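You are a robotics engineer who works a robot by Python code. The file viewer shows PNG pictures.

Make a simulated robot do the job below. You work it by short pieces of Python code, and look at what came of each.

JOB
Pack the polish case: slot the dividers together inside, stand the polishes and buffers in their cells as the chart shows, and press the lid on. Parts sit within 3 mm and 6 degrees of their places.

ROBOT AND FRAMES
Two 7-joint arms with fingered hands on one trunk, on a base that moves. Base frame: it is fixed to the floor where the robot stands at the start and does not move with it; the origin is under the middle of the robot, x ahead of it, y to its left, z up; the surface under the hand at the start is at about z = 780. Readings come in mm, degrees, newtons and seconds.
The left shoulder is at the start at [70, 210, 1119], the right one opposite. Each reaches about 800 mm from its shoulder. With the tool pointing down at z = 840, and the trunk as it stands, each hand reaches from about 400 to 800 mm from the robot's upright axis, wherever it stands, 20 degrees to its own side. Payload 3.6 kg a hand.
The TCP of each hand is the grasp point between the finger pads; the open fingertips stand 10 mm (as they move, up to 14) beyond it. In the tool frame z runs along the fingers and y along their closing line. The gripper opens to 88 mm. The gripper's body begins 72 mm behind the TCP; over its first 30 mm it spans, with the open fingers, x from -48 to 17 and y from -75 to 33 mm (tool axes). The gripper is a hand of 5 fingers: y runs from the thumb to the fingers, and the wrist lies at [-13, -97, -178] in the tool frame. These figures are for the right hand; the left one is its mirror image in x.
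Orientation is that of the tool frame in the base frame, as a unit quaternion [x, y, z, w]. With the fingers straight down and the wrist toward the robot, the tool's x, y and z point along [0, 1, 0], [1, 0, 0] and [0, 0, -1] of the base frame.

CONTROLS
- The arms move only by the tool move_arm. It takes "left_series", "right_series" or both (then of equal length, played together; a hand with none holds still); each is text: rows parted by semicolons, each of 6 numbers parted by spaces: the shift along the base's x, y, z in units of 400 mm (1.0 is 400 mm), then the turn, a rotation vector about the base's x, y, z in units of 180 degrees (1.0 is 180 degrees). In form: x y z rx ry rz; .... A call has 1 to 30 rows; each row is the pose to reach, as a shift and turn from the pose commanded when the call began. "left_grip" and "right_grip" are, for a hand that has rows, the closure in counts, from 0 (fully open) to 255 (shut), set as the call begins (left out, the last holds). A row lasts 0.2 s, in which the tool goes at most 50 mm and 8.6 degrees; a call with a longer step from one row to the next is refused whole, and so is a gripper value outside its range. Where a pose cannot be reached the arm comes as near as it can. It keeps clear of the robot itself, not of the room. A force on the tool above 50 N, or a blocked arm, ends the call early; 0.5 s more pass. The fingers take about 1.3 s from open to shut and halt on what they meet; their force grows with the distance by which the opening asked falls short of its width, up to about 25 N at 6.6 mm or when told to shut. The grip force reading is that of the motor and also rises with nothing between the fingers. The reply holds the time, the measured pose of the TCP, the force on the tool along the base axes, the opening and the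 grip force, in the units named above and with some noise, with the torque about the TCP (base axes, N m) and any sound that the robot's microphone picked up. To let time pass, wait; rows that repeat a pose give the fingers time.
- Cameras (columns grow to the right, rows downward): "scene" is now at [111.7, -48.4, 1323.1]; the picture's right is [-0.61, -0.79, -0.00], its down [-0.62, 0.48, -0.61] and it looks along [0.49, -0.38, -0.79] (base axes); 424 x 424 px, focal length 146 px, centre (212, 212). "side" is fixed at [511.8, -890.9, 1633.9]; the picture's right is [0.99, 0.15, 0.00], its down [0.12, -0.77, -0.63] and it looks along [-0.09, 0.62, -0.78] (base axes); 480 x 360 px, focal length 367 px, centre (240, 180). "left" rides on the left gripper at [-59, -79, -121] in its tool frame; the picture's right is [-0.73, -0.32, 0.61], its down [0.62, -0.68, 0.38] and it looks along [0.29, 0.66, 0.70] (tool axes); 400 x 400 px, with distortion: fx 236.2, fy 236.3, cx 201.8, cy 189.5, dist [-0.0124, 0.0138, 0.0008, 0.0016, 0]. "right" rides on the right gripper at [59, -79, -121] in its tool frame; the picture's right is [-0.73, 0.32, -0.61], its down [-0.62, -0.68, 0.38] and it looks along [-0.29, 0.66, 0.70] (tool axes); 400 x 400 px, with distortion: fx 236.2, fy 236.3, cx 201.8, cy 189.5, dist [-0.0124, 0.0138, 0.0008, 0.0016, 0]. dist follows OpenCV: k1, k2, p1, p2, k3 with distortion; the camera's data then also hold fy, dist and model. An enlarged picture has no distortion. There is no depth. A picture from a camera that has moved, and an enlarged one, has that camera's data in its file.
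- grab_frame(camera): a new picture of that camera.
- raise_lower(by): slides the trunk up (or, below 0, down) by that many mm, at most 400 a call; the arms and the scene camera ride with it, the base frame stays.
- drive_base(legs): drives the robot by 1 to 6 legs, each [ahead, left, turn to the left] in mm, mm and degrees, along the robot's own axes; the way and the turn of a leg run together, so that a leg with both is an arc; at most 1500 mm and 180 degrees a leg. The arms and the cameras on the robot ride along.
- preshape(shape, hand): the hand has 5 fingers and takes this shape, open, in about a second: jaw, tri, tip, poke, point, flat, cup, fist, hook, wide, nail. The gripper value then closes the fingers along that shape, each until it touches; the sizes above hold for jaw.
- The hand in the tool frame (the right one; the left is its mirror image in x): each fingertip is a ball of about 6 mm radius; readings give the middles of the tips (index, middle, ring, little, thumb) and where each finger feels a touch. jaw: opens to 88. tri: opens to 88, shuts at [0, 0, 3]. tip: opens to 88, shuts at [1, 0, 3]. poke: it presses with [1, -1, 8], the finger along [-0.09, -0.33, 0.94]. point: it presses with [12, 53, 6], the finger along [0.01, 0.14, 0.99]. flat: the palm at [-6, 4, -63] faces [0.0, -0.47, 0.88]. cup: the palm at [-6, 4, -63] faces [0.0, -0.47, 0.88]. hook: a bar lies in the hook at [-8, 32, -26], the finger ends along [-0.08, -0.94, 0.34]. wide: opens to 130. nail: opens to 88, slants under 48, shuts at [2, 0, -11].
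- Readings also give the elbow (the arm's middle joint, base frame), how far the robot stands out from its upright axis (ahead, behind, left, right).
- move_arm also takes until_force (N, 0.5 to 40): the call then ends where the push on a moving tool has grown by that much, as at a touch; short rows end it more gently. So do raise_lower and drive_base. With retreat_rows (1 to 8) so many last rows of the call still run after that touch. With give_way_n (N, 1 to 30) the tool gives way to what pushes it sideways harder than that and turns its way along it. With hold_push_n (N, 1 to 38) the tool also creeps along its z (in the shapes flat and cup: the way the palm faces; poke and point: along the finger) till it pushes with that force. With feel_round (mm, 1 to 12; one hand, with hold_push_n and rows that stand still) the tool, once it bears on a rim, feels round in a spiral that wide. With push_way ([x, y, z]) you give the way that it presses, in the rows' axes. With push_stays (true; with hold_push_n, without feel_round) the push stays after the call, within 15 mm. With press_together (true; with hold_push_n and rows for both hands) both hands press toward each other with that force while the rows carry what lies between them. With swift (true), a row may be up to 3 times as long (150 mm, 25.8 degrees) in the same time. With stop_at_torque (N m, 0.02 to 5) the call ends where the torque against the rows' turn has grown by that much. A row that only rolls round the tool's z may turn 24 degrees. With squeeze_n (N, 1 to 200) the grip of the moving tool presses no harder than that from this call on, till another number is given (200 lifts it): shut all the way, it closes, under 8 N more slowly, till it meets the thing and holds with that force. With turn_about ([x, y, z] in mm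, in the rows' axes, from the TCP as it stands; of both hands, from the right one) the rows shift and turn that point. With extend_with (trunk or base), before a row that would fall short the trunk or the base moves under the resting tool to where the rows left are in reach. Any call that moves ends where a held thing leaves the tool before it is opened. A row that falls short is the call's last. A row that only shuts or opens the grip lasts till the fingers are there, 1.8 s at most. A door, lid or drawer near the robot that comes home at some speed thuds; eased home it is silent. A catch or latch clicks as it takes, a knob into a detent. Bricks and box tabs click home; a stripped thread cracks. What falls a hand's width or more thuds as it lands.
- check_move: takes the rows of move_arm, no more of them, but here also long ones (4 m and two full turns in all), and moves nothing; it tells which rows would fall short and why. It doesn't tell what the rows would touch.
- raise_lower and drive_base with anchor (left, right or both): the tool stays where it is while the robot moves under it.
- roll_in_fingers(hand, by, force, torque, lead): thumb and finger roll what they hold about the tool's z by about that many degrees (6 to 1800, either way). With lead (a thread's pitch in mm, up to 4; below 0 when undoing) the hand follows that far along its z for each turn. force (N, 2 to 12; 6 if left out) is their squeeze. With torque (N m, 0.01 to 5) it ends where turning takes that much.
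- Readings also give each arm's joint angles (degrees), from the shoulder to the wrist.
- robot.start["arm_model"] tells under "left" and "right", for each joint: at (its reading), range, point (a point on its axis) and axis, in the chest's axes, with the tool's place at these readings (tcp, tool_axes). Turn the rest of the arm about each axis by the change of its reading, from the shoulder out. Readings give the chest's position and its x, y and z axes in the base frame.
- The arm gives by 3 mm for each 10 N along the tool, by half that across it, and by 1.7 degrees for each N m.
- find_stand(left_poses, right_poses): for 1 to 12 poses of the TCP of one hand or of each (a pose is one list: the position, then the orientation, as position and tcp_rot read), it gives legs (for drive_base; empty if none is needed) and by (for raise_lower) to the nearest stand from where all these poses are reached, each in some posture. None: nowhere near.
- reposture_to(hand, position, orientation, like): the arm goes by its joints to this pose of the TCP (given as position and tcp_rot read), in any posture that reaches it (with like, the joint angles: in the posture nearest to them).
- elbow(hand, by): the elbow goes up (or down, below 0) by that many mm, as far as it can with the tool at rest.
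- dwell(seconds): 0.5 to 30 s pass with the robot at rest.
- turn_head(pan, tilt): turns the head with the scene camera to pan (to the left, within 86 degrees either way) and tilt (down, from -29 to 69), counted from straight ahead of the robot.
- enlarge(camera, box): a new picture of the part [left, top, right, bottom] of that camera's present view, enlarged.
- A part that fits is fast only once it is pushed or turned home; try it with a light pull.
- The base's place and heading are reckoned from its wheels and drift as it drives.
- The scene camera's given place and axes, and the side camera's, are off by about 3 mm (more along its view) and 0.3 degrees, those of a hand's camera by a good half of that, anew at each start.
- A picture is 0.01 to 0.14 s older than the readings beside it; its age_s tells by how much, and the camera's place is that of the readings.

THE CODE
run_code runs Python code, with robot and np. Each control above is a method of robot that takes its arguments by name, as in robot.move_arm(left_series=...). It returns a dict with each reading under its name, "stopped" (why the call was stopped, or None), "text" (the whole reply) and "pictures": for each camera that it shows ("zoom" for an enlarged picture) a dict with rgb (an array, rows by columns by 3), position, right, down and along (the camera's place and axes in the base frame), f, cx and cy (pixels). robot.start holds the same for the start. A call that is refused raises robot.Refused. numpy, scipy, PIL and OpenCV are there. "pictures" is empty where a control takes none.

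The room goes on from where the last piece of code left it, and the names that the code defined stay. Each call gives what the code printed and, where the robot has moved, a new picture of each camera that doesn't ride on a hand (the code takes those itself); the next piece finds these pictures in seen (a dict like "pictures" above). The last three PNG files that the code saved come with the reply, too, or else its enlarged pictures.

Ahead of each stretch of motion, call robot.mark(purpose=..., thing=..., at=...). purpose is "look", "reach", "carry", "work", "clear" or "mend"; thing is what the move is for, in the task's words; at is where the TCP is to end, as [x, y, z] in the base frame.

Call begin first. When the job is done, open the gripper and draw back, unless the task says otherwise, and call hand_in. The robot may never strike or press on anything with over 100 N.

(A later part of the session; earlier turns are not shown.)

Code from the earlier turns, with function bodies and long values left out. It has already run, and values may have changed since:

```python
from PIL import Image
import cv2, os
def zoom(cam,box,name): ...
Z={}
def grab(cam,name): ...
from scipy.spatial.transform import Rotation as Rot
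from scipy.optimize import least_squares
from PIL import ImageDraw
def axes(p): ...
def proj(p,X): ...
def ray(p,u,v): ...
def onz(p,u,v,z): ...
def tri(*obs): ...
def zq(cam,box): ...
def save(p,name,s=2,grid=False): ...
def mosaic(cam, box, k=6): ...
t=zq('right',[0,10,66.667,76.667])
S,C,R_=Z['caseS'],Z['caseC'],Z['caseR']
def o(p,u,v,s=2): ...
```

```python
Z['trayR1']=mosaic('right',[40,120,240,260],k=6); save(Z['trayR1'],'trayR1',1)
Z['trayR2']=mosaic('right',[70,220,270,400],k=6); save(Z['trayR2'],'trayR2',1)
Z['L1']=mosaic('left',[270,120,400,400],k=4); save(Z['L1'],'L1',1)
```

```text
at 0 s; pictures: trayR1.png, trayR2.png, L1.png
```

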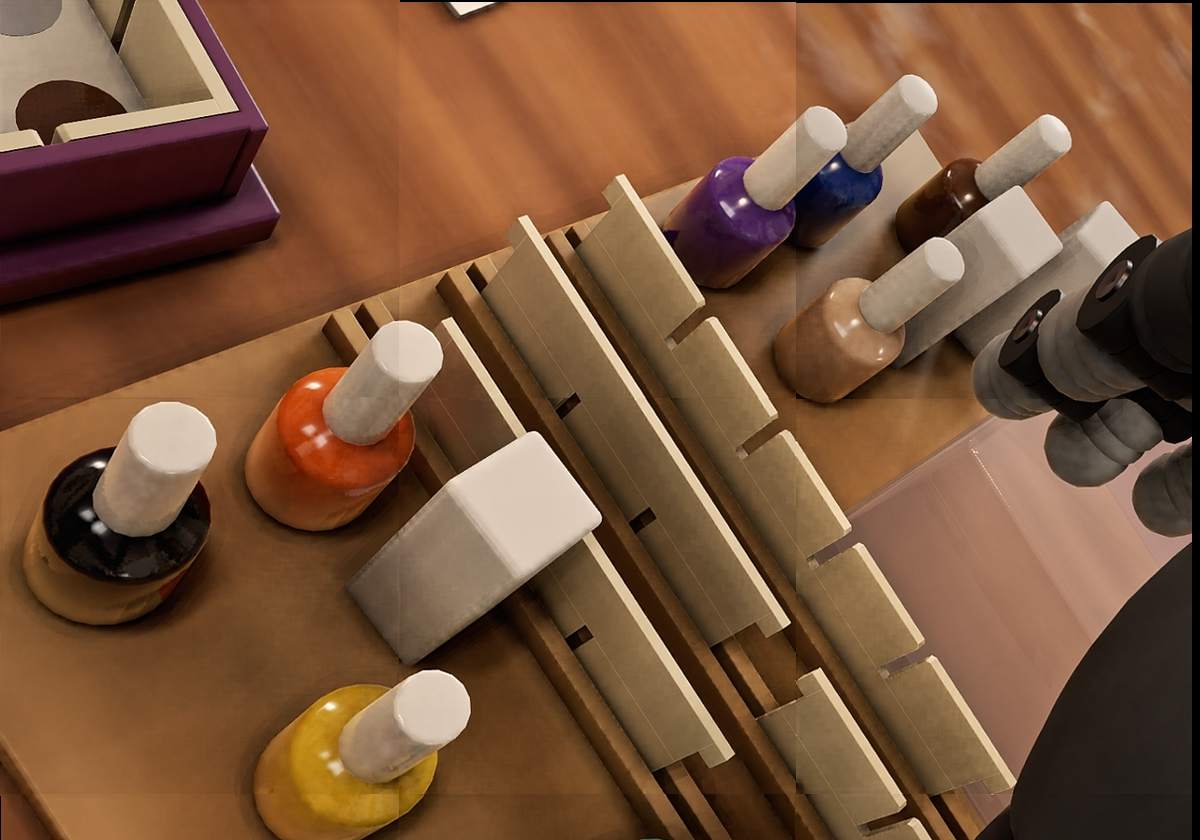

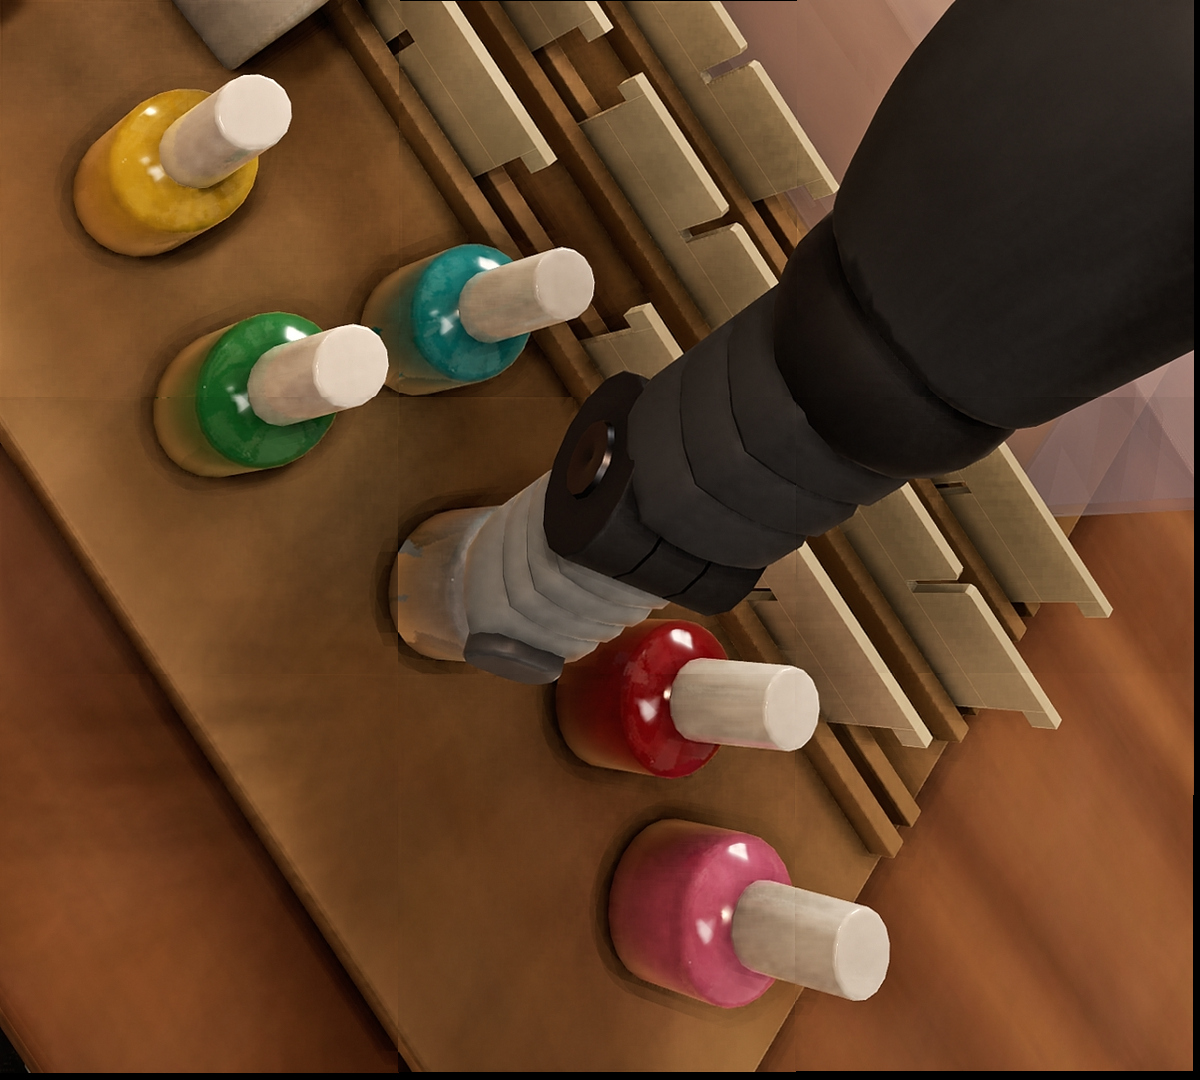

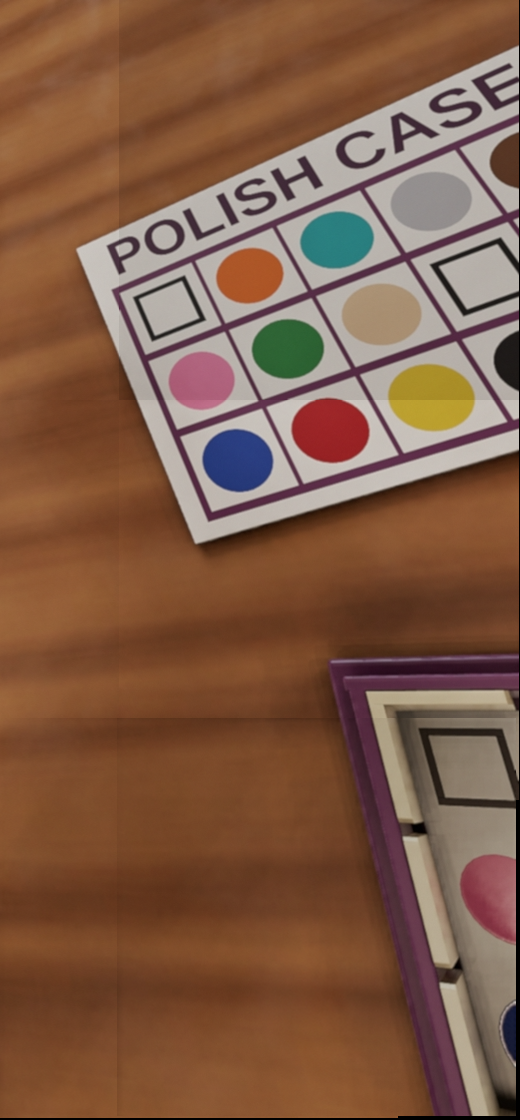

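```python
OBS=[]  # (pointname, camname, pic, u, v, sigma_mm)
def add(cam,pic,s,d,sig=0.3):
    for n,(u,v) in d.items(): OBS.append((n,cam,pic,u/s,v/s,sig))
add('side',Z['trayS1'],1.5,dict(t_black=(179,58),t_orange=(318,133),t_yellow=(81,241),t_teal=(48,468),t_purple=(797,320),t_blue=(941,391),t_nude=(753,473),t_brown=(1066,556)))
add('side',Z['trayS2'],1.5,dict(t_green=(440,82),t_teal=(543,199),t_grey=(348,297),t_red=(286,470),t_pink=(128,575)))
add('scene',Z['trayC'],2,dict(t_brown=(157,115),t_blue=(121,197),t_purple=(148,265),t_nude=(257,224),t_orange=(294,530),t_black=(334,641),t_yellow=(514,570),t_teal=(648,462),t_green=(663,564),t_grey=(812,488),t_red=(908,429),t_pink=(1036,438)),0.4)
add('right',Z['trayR1'],1,dict(t_black=(174,437),t_orange=(408,351),t_yellow=(433,707),t_purple=(824,129),t_blue=(917,95),t_brown=(1054,135),t_nude=(943,260)))
add('right',Z['trayR2'],1,dict(t_yellow=(254,112),t_teal=(565,284),t_green=(351,365),t_red=(792,708),t_pink=(862,952)))
add('right',Z['caseR'],1,dict(c_blue=(398,181),c_pink=(507,176),c_red=(478,282),c_green=(581,271),c_orange=(672,262),c_yellow=(557,381),c_nude=(654,364),c_teal=(741,350),c_black=(634,478),
   f_orange=(91,387),f_teal=(165,518),f_grey=(239,650)))
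add('left',Z['L1'],1,dict(c_blue=(237,460),c_pink=(201,380),c_red=(330,430),c_green=(288,348),c_orange=(250,275),c_yellow=(431,397),c_nude=(381,314),c_teal=(337,239),c_grey=(431,201)),0.4)
add('side',Z['chart_s'],1,dict(c_blue=(208,88),c_pink=(259,104),c_red=(195,122),c_green=(245,138),c_orange=(297,155),c_yellow=(180,157),c_nude=(231,174),c_teal=(284,191),c_black=(164,194),c_grey=(270,229)),0.6)
add('scene',Z['caseC'],2,dict(c_blue=(80,121),c_red=(174,93),c_yellow=(266,67),c_black=(355,41),c_pink=(65,53),c_green=(157,27),
   f_pink=(205,415),f_green=(316,397),f_nude=(425,379),f_sq=(533,361),f_orange=(312,307),f_teal=(418,291),f_grey=(521,274),f_brown=(623,258),f_purple=(639,343)),0.4)
add('side',Z['caseS'],2,dict(f_pink=(671,314),f_green=(591,401),f_nude=(509,490),f_sq=(424,583),f_blue=(550,254),f_red=(470,339),f_yellow=(387,427),f_black=(300,516)))
add('side',Z['caseS'],2,dict(k_A=(532,67),k_B=(945,264),k_C=(494,785),k_D=(56,546)),0.6)
add('scene',Z['caseC'],2,dict(k_A=(88,553),k_B=(103,225),k_C=(682,139),k_D=(745,441)),0.6)
add('right',Z['caseR'],1,dict(k_B=(101,66),k_C=(508,789)),0.6)
CAMS=['side','scene','right','left']
CORR={c:np.zeros(6) for c in CAMS}
def cor(cam,p,c=None):
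    c=CORR[cam] if c is None else c
    A=axes(p); q=dict(p)
    q['position']=np.array(p['position'],float)+A.T@c[:3]
    A2=(A.T@Rot.from_rotvec(np.radians(c[3:])).as_matrix()).T
    q['right'],q['down'],q['along']=A2; return q
KNOWN={}
def BA(verbose=True):
    global PTS
    names=sorted({o[0] for o in OBS}); groups=sorted({n.split('_')[0] for n in names if n.split('_')[0] in('t','c','f','k','d')})
    zg0=dict(t=850,c=781,f=794,k=828,d=820)
    pics={}
    for ob in OBS: pics.setdefault((ob[1],tuple(np.round(ob[2]['position']/3))),len(pics))
    X0=[]
    for n in names:
        ob=[(cor(o_[1],o_[2]),o_[3],o_[4]) for o_ in OBS if o_[0]==n]
        g=n.split('_')[0]
        X0.append(KNOWN[n][0] if n in KNOWN else (onz(*ob[0],zg0[g]) if g in zg0 else tri(*ob)[0]))
    dirs=[]
    for ob in OBS:
        o_,d=ray(ob[2],ob[3],ob[4]); A=axes(ob[2]); dirs.append((o_,A,A@d))
    nc=len(CAMS)*6; npz=len(pics)*6
    def res(x):
        cc=x[:nc].reshape(-1,6); pp=x[nc:nc+npz].reshape(-1,6); zg=x[nc+npz:nc+npz+len(groups)]; X=x[nc+npz+len(groups):].reshape(-1,3); r=[]
        Rc={}
        for ob,(o_,A,dc) in zip(OBS,dirs):
            k=pics[(ob[1],tuple(np.round(ob[2]['position']/3)))]
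            c=cc[CAMS.index(ob[1])]+pp[k]
            if k not in Rc: Rc[k]=Rot.from_rotvec(np.radians(c[3:])).as_matrix()
            Y=Rc[k].T@(A@(X[names.index(ob[0])]-o_)-c[:3])
            r+=list((Y[:2]-dc[:2]/dc[2]*Y[2])*dc[2]/ob[5])
        for i,cn in enumerate(CAMS):
            s=np.array([2,2,3,.2,.2,.2])*(1 if cn in('side','scene') else .55); r+=list(cc[i]/s)
        for (cn,_),k in pics.items():
            r+=list(pp[k]/(np.array([.3,.3,.3,.05,.05,.05]) if cn!='side' else 0.01))
        for i,n in enumerate(names):
            g=n.split('_')[0]
            if g in groups: r.append((X[i,2]-zg[groups.index(g)])/0.1)
            if n in KNOWN: r+=list((X[i]-KNOWN[n][0])/KNOWN[n][1])
        return np.array(r)
    x0=np.r_[np.concatenate([CORR[c] for c in CAMS]),np.zeros(npz),[zg0[g] for g in groups],np.ravel(X0)]
    s=least_squares(res,x0,method='lm')
    for i,cn in enumerate(CAMS): CORR[cn]=s.x[6*i:6*i+6]
    X=s.x[nc+npz+len(groups):].reshape(-1,3); PTS=dict(zip(names,X))
    cov=np.linalg.inv(s.jac.T@s.jac); sd=np.sqrt(np.diag(cov))[nc+npz+len(groups):].reshape(-1,3)
    print('rms',np.sqrt(np.mean(s.fun[:2*len(OBS)]**2)))
    for i,ob in enumerate(OBS):
        if np.hypot(*s.fun[2*i:2*i+2])>2.5: print('out',ob[0],ob[1],s.fun[2*i:2*i+2])
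    for c in CAMS: print(c,CORR[c])
    if verbose:
        for n,x,d in zip(names,X,sd): print(n,x,d)
BA()
```

```text
rms 0.3272099812906106
side [-0.75  0.3  -0.92 -0.06 -0.11 -0.04]
scene [ 2.13 -1.9  -2.41  0.06 -0.03 -0.04]
right [-0.53 -0.73 -0.32 -0.03  0.06  0.01]
left [ 0.4   0.14  1.33 -0.02 -0.    0.  ]
c_black [ 603.16 -215.05  784.61] [1.39 1.01 1.77]
c_blue [ 633.05 -106.14  784.61] [1.46 1.15 1.77]
c_green [ 661.27 -153.14  784.62] [1.53 1.1  1.77]
c_grey [ 679.45 -236.27  784.62] [1.59 1.12 1.77]
c_nude [ 651.34 -189.28  784.62] [1.5  1.06 1.77]
c_orange [ 699.48 -163.64  784.61] [1.63 1.11 1.77]
c_pink [ 671.51 -116.69  784.6 ] [1.56 1.15 1.77]
c_red [ 623.22 -142.54  784.61] [1.43 1.09 1.77]
c_teal [ 689.62 -199.98  784.62] [1.6  1.07 1.77]
c_yellow [ 613.16 -178.9   784.62] [1.4  1.05 1.77]
f_black [ 385.05 -167.53  797.5 ] [1.09 1.06 1.75]
f_blue [436.14 -66.05 797.5 ] [1.18 1.24 1.75]
f_brown [ 436.08 -235.41  797.5 ] [1.17 1.01 1.75]
f_green [ 453.17 -117.2   797.5 ] [1.16 1.09 1.75]
f_grey [ 453.05 -201.8   797.5 ] [1.14 0.97 1.75]
f_nude [ 436.18 -150.91  797.5 ] [1.12 1.03 1.75]
f_orange [ 487.03 -134.16  797.5 ] [1.21 1.07 1.75]
f_pink [470.33 -83.29 797.5 ] [1.2  1.15 1.75]
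f_purple [ 402.28 -218.75  797.5 ] [1.13 1.01 1.75]
f_red [ 419.27 -100.08  797.5 ] [1.15 1.17 1.75]
f_sq [ 419.18 -184.86  797.5 ] [1.09 0.99 1.75]
f_teal [ 469.87 -168.08  797.5 ] [1.17 1.01 1.75]
f_yellow [ 402.35 -134.13  797.5 ] [1.12 1.11 1.75]
k_A [425.83 -30.6  830.41] [1.22 1.3  1.68]
k_B [539.39 -87.73 830.42] [1.34 1.19 1.68]
k_C [ 446.93 -271.41  830.4 ] [1.13 0.96 1.68]
k_D [ 333.12 -213.97  830.4 ] [1.08 1.03 1.68]
t_black [ 354.7  -309.75  866.23] [0.97 0.89 1.5 ]
t_blue [ 582.54 -391.96  866.24] [1.26 0.98 1.5 ]
t_brown [ 617.58 -438.16  866.22] [1.34 1.05 1.5 ]
t_green [ 310.58 -420.35  866.24] [0.97 0.97 1.5 ]
t_grey [ 302.42 -489.09  866.22] [1.   1.09 1.5 ]
t_nude [ 534.14 -425.27  866.24] [1.17 1.   1.5 ]
t_orange [ 399.84 -330.67  866.23] [1.   0.89 1.5 ]
t_pink [ 268.35 -573.05  866.23] [1.03 1.25 1.5 ]
t_purple [ 541.84 -374.79  866.24] [1.19 0.95 1.5 ]
t_red [ 299.61 -539.76  866.24] [1.   1.17 1.5 ]
t_teal [ 346.68 -452.39  866.24] [0.97 1.   1.5 ]
t_yellow [ 339.91 -378.23  866.24] [0.96 0.91 1.5 ]
at 0 s; pictures: none, as the robot has not moved
```

```python
def cp(cam,k): return cor(cam,Z[k])
S1_,S2_,C_,R1_,R2_=cp('side','trayS1'),cp('side','trayS2'),cp('scene','trayC'),cp('right','trayR1'),cp('right','trayR2')
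print(tri(o(S1_,559,220,1.5),o(C_,167,472),o(R1_,523,218,1)))
print(tri(o(S1_,331,545,1.5),o(C_,477,414),o(R1_,786,624,1)))
print(tri(o(S1_,667,267,1.5),o(C_,139,411),o(R1_,621,177,1)))
def ortho(p,org,e1,e2,r1,r2,k=5):
    a=np.arange(r1[0],r1[1],1/k)+0.5/k; b=np.arange(r2[0],r2[1],1/k)+0.5/k
    A,B=np.meshgrid(a,b); X=np.array(org)+A[...,None]*np.array(e1)+B[...,None]*np.array(e2)
    uv=proj(p,X.reshape(-1,3)).reshape(A.shape+(2,)).astype(np.float32)-0.5
    return cv2.remap(p['rgb'],uv[...,0],uv[...,1],cv2.INTER_CUBIC)
def gridim(im,r1,r2,k,step=10,lines=False):
    im=Image.fromarray(im); d=ImageDraw.Draw(im,'RGBA')
    for a in np.arange(np.ceil(r1[0]/step)*step,r1[1],step):
        x=(a-r1[0])*k; d.line([x,0,x,im.height if lines else 8],fill=(0,255,255,110 if lines else 255)); d.text((x+2,8),'%g'%a,fill=(0,255,255))
    for b in np.arange(np.ceil(r2[0]/step)*step,r2[1],step):
        y=(b-r2[0])*k; d.line([0,y,im.width if lines else 8,y],fill=(0,255,255,110 if lines else 255)); d.text((10,y),'%g'%b,fill=(0,255,255))
    return np.array(im)
def fitcase():
    global CC,CU,CV,CANG
    cells=dict(f_blue=(-1,2),f_red=(-1,1),f_yellow=(-1,0),f_black=(-1,-1),f_pink=(0,2),f_green=(0,1),f_nude=(0,0),f_sq=(0,-1),f_purple=(0,-2),f_orange=(1,1),f_teal=(1,0),f_grey=(1,-1),f_brown=(1,-2))
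    def r(x):
        c,s=np.cos(x[2]),np.sin(x[2]); return np.concatenate([PTS[n][:2]-(x[:2]+np.array([c,s])*i*x[3]+np.array([-s,c])*j*x[4]) for n,(i,j) in cells.items()])
    s=least_squares(r,[436,-151,-.46,38,38]); x=s.x
    CC=np.array([x[0],x[1],0]); CANG=np.degrees(x[2]); CU=np.array([np.cos(x[2]),np.sin(x[2]),0]); CV=np.array([-CU[1],CU[0],0])
    print('case',CC,CANG,x[3:],np.abs(s.fun).max())
fitcase()
EZ=np.array([0,0,1.])
r1=(-115,115);r2=(-75,75)
for nm,cam,k in(('o1','side','caseS'),('o2','scene','caseC')):
    save(gridim(ortho(cp(cam,k),CC+EZ*830.4,-CV,-CU,r1,r2,5),r1,r2,5),nm,1)
```

```text
(array([ 470.95, -329.28,  835.91]), [0.26, 0.39, 0.54])
(array([ 422.2 , -445.93,  834.32]), [0.19, 0.31, 0.47])
(array([ 504.13, -341.05,  835.46]), [0.14, 0.25, 0.32])
case [ 436.15 -150.94    0.  ] -26.685022608612513 [37.95 37.86] 0.23181322497131873
at 0 s; pictures: o1.png, o2.png
```

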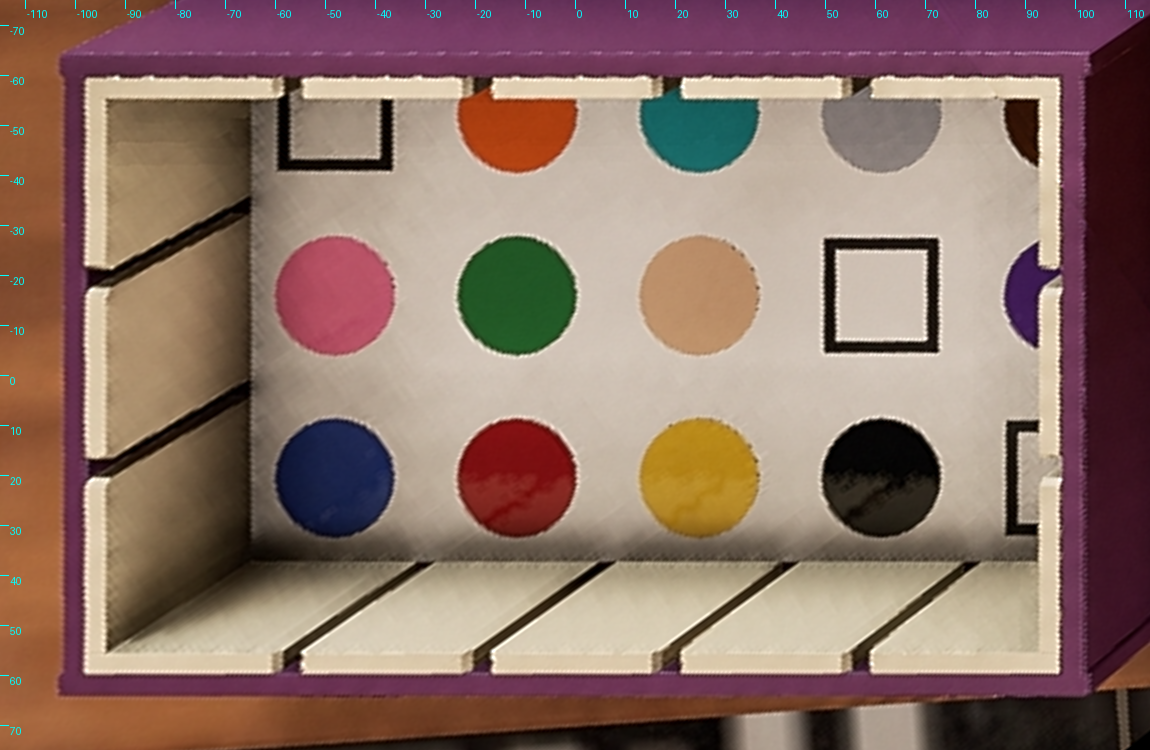

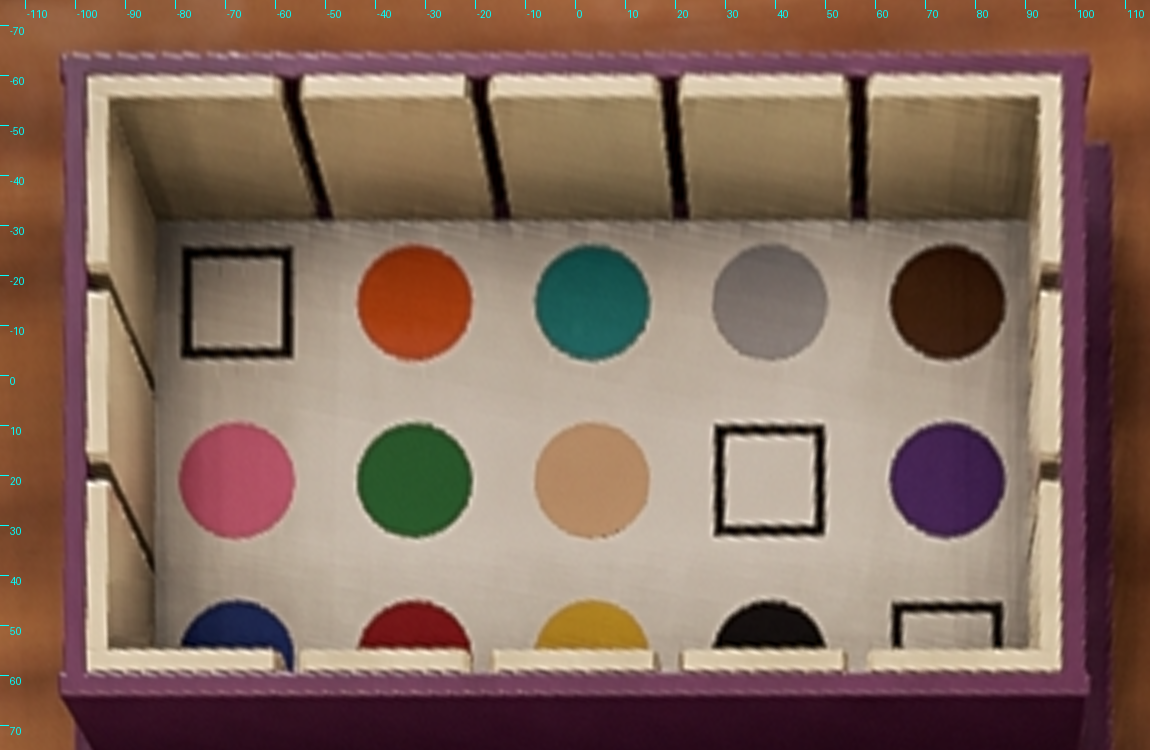

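```python
Z['trayS']=mosaic('side',[120,175,340,360]); 
TS=cp('side','trayS')
d=np.array([470.95-422.2,-329.28+445.93,0]); d/=np.linalg.norm(d); TV=d; TU=np.array([d[1],-d[0],0]); print(np.degrees(np.arctan2(TU[1],TU[0])))
TO=np.array([470.95,-329.28,0])
r1=(-15,345);r2=(-55,55)
a=gridim(ortho(TS,TO+EZ*835,-TV,-TU,r1,r2,4),r1,r2,4)
b=gridim(ortho(C_,TO+EZ*835,-TV,-TU,r1,r2,4),r1,r2,4)
save(np.vstack([a,b]),'o1',1)
r2=(-845,-780)
ims=[gridim(ortho(p,TO+TU*du,-TV,-EZ,r1,r2,4),r1,r2,4) for p,du in((C_,-1.5),(R1_,-1.5),(C_,33.5),(R1_,33.5))]
save(np.vstack(ims),'o2',1)
```

```text
-22.680871656844978
at 0 s; pictures: o1.png, o2.png
```

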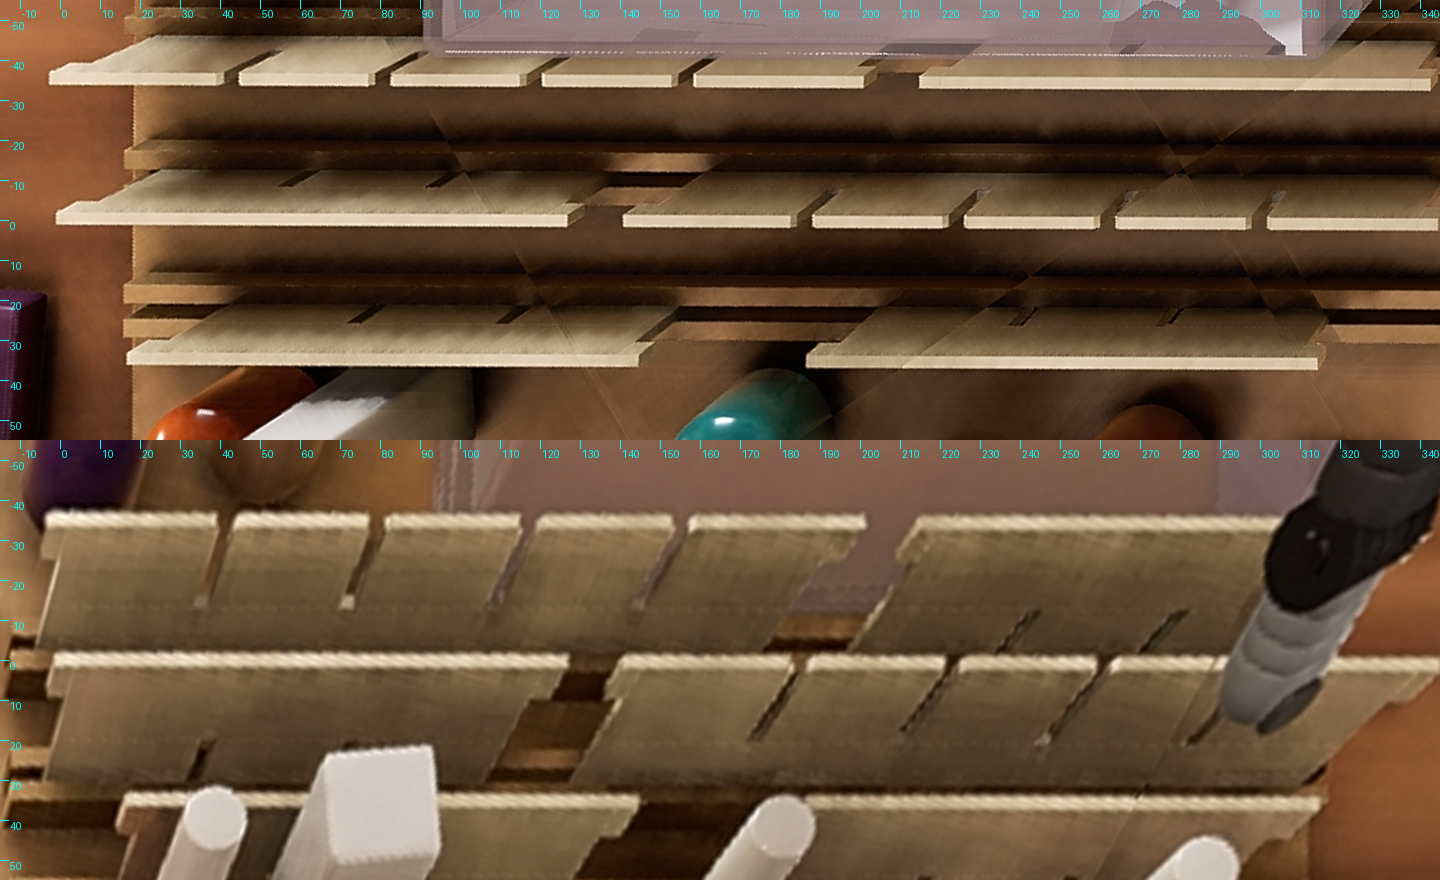

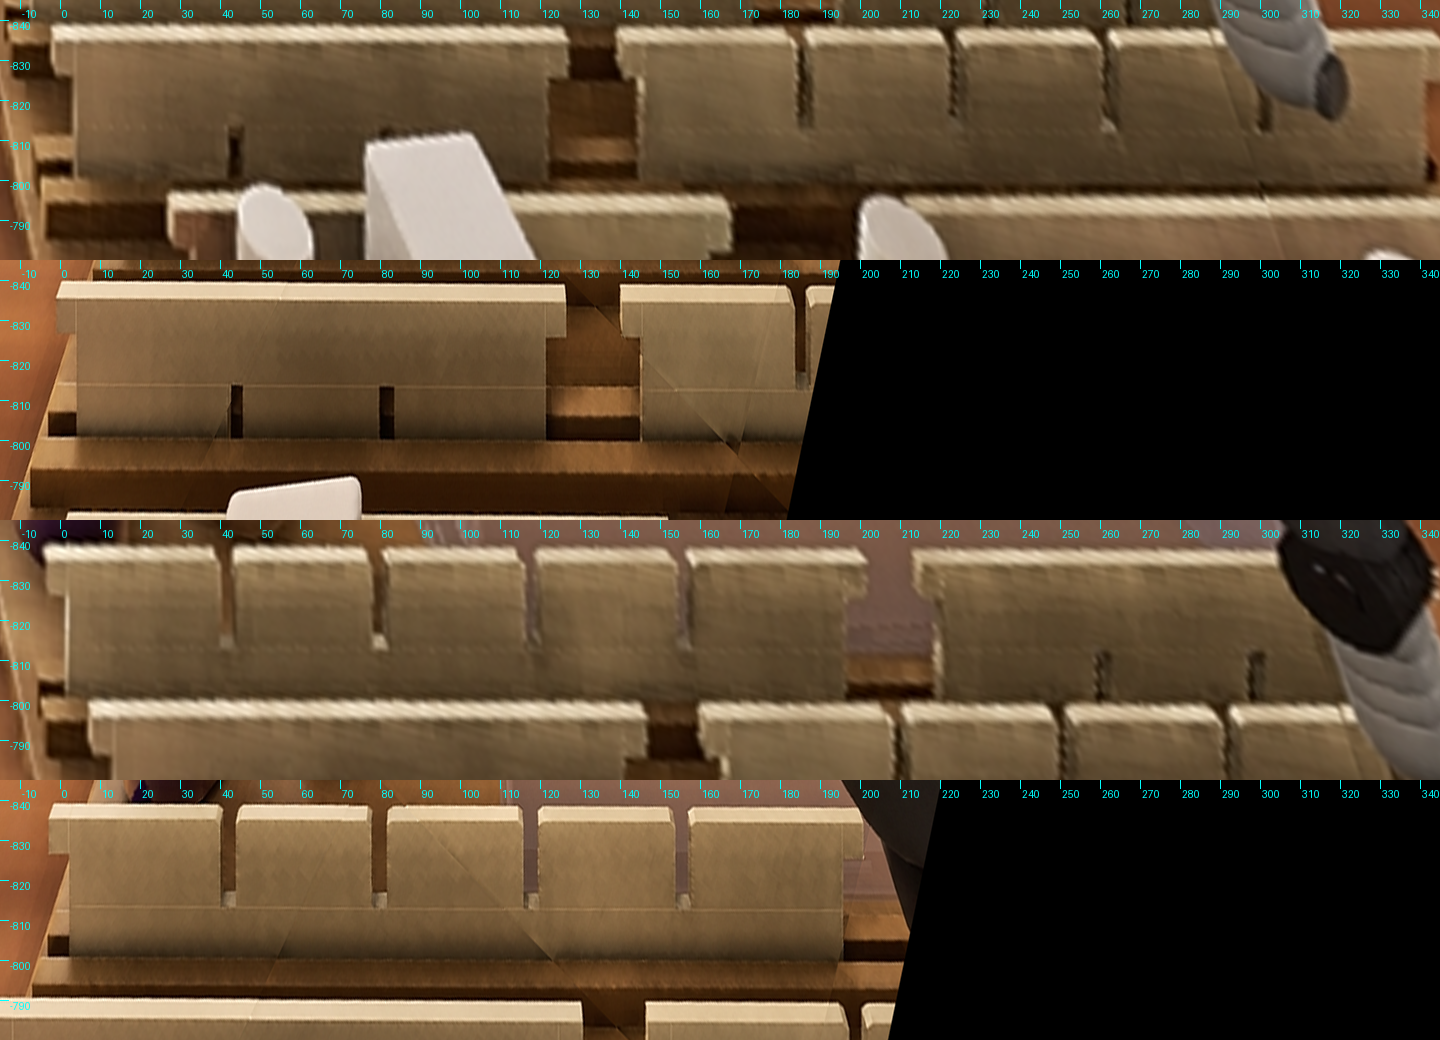

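```python
def tr(X): X=np.array(X)-TO; return np.array([X@TU,-X@TV,X[2]])
for n,ob in dict(lid_nl=(o(S1_,531,522,1.5),o(C_,408,252)),lid_fl=(o(S1_,997,765,1.5),o(C_,303,55)),
  hand_l=(o(S1_,632,852,1.5),o(C_,504,118)),
  b1a=(o(S1_,243,196,1.5),o(C_,351,486),o(R1_,449,483,1)),b1b=(o(S1_,320,226,1.5),o(C_,414,467)),
  tray_fl=(o(cp('side','trayS'),(331-120)*6,(249-175)*6,1),o(C_,37,228)),
  tray_nl=(o(S1_,165,85,1.5),o(C_,248,868)),
  ).items():
    X,e=tri(*ob); print(n,X,tr(X),e)
for n in PTS:
    if n[0]=='t': print(n,tr(PTS[n]))
r1=(-20,350);r2=(-230,160)
save(gridim(ortho(TS,TO+EZ*879,-TV,-TU,r1,r2,3),r1,r2,3),'o1',1)
save(gridim(ortho(TS,TO+EZ*790,-TV,-TU,r1,r2,3),r1,r2,3),'o2',1)
```

```text
lid_nl [ 477.34 -454.26  875.01] [ 54.09 112.85 875.01] [0.09, 0.09]
lid_fl [ 600.89 -505.96  876.47] [188.02 112.91 876.47] [0.17, 0.17]
hand_l [ 513.73 -542.72  877.2 ] [121.77 180.44 877.2 ] [0.29, 0.29]
b1a [ 386.56 -355.23  871.09] [-67.85  56.48 871.09] [5.13, 11.78, 7.65]
b1b [ 399.58 -374.63  875.19] [-48.36  69.36 875.19] [8.88, 8.88]
tray_fl [ 672.96 -406.2   785.66] [216.05  -6.92 785.66] [1.43, 1.43]
tray_nl [ 337.38 -262.81  789.76] [-148.87   -9.82  789.76] [0.86, 0.86]
t_black [-114.79   26.81  866.23]
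t_blue [127.13  14.81 866.24]
t_brown [177.28  43.92 866.22]
t_green [-112.85  145.87  866.24]
t_grey [-93.88 212.44 866.22]
t_nude [ 95.32  64.2  866.24]
t_orange [-65.07  28.7  866.23]
t_pink [-92.94 303.05 866.23]
t_purple [ 82.96  14.66 866.24]
t_red [-76.93 260.27 866.24]
t_teal [-67.19 161.51 866.24]
t_yellow [-102.03   95.69  866.24]
at 0 s; pictures: o1.png, o2.png
```

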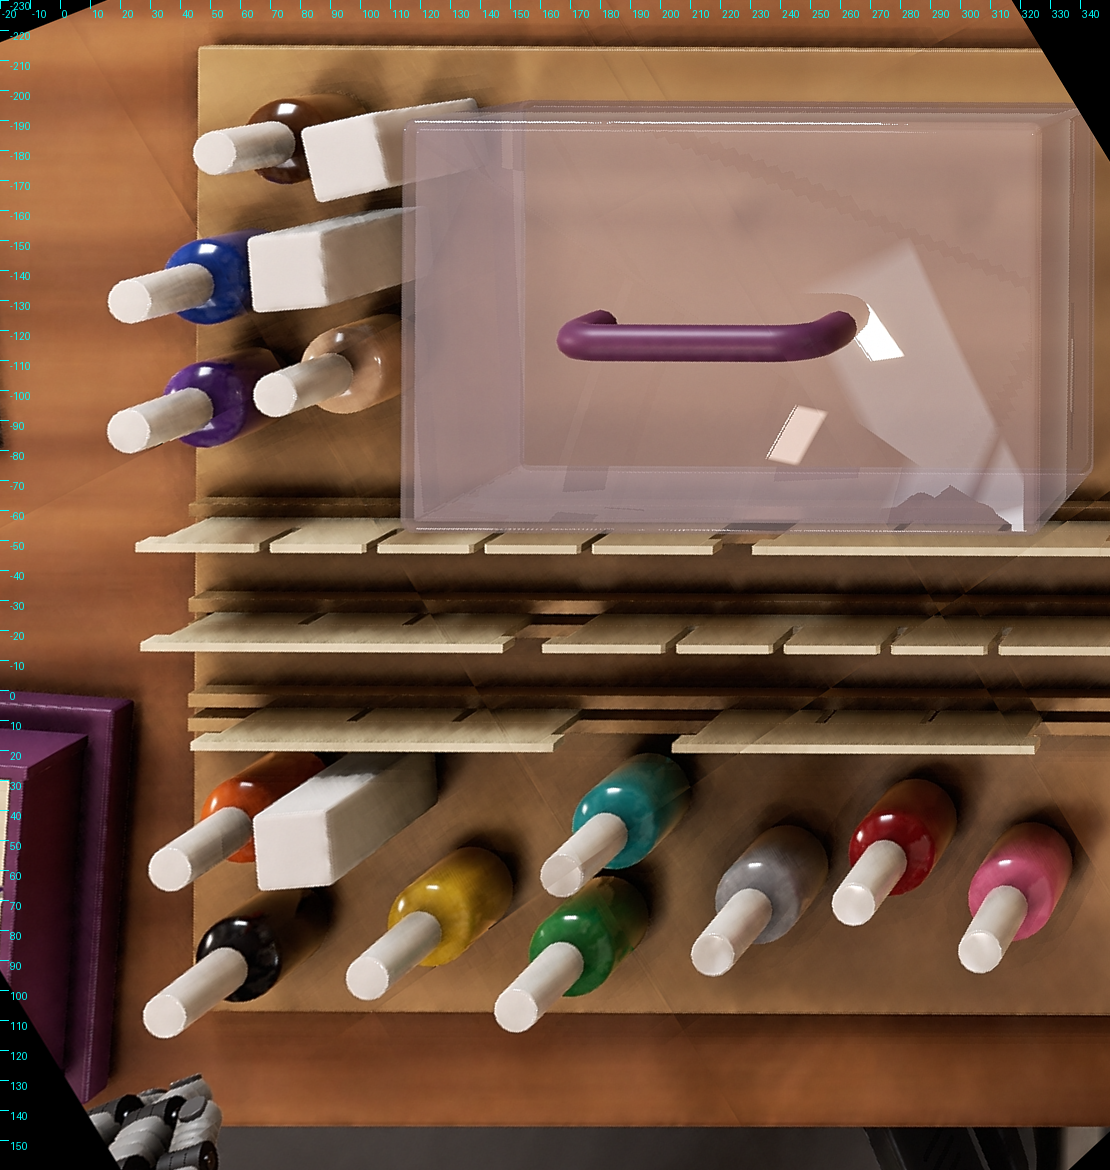

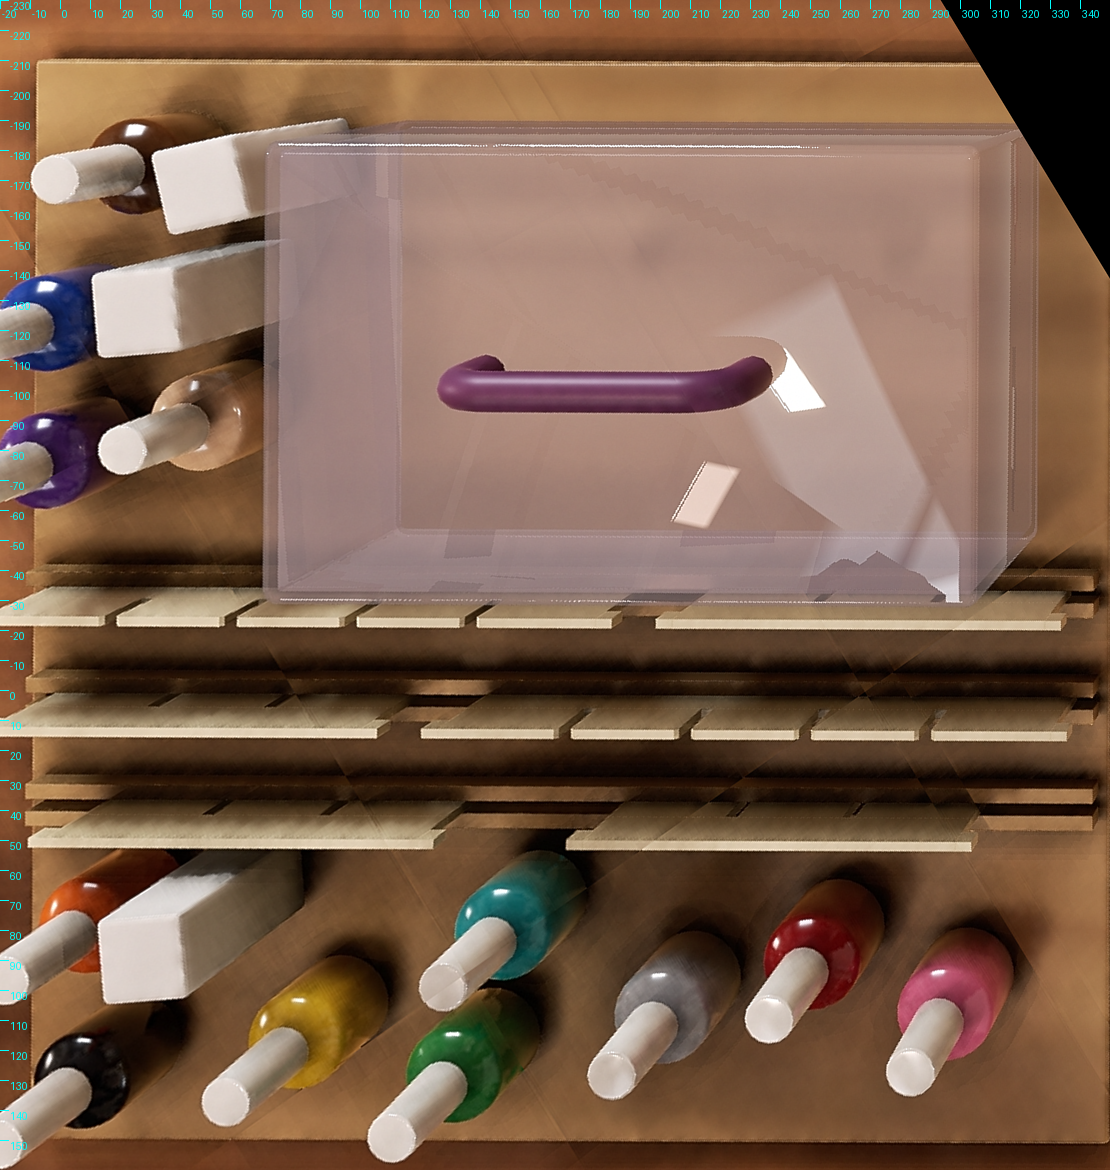

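```python
for ob in ((o(S1_,243,196,1.5),o(C_,380,535),o(R1_,449,483,1)),(o(S1_,320,226,1.5),o(C_,351,486),o(R1_,535,431,1)),(o(S1_,283,293,1.5),o(C_,414,467),o(R1_,603,517,1)),(o(S1_,200,258,1.5),o(C_,445,516),o(R1_,516,574,1))):
    X,e=tri(*ob); print(tr(X),e)
r1=(-10,130);r2=(-200,130)
save(np.hstack([gridim(ortho(p,TO+EZ*860,-TV,-TU,r1,r2,3),r1,r2,3) for p in (TS,C_,R1_)]),'o1',1)
R0=np.array([[0,1,0],[1,0,0],[0,0,-1.]]).T
def RY(yaw,tilt=0,roll=0):
    # yaw about base z; tilt about tool x; roll about tool y
    return Rot.from_euler('z',yaw,degrees=True)*Rot.from_matrix(R0)*Rot.from_euler('x',tilt,degrees=True)*Rot.from_euler('y',roll,degrees=True)
CMD=[np.array(robot.start['right_position']),Rot.from_quat(robot.start['right_tcp_rot'])]
LAST=robot.start
def rowtxt(poses,base=None):
    p0,r0=base or CMD
    return '; '.join(' '.join('%.6f'%v for v in np.r_[(p-p0)/400,(r*r0.inv()).as_rotvec()/np.pi]) for p,r in poses)
def T(u,s,z): return TO+TU*u-TV*s+EZ*z
def K(u,v,z): return CC+CU*u+CV*v+EZ*z
TANG=np.degrees(np.arctan2(TU[1],TU[0]))
def chk(poses): print(robot.check_move(right_series=rowtxt(poses))['text'])
chk([(T(0,242,900),RY(TANG)),(T(0,242,828),RY(TANG)),(T(0,242,940),RY(TANG)),(K(-19,0,940),RY(CANG)),(K(-19,0,834),RY(CANG)),(K(0,57,940),RY(CANG+90)),(K(0,57,834),RY(CANG+90)),(K(0,-57,834),RY(CANG+90)),(T(121,218,990),RY(TANG)),(T(121,218,895),RY(TANG))])
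```

```text
[-72.63  57.52 863.61] [0.11, 0.32, 0.21]
[-48.27  55.29 863.59] [0.45, 0.1, 0.36]
[-45.32  79.86 863.31] [0.62, 0.56, 0.47]
[-71.21  81.84 864.25] [0.31, 0.58, 0.72]
right hand would fall short: row 4, 5, 6 (row 4: joint 1, 6 at its end (1 is at the shoulder); short by 206.0 mm and 3.0 degrees; another posture of the arm reaches the last pose; with extend_with the robot looks for a place from which the rows are in reach)
right fingertips at the last pose, as now bent (base frame): [[544.0, -590.0, 893.0], [539.0, -603.0, 893.0], [534.0, -616.0, 896.0], [527.0, -627.0, 912.0], [450.0, -557.0, 894.0]]
at 0 s; pictures: scene, side, o1.png
```

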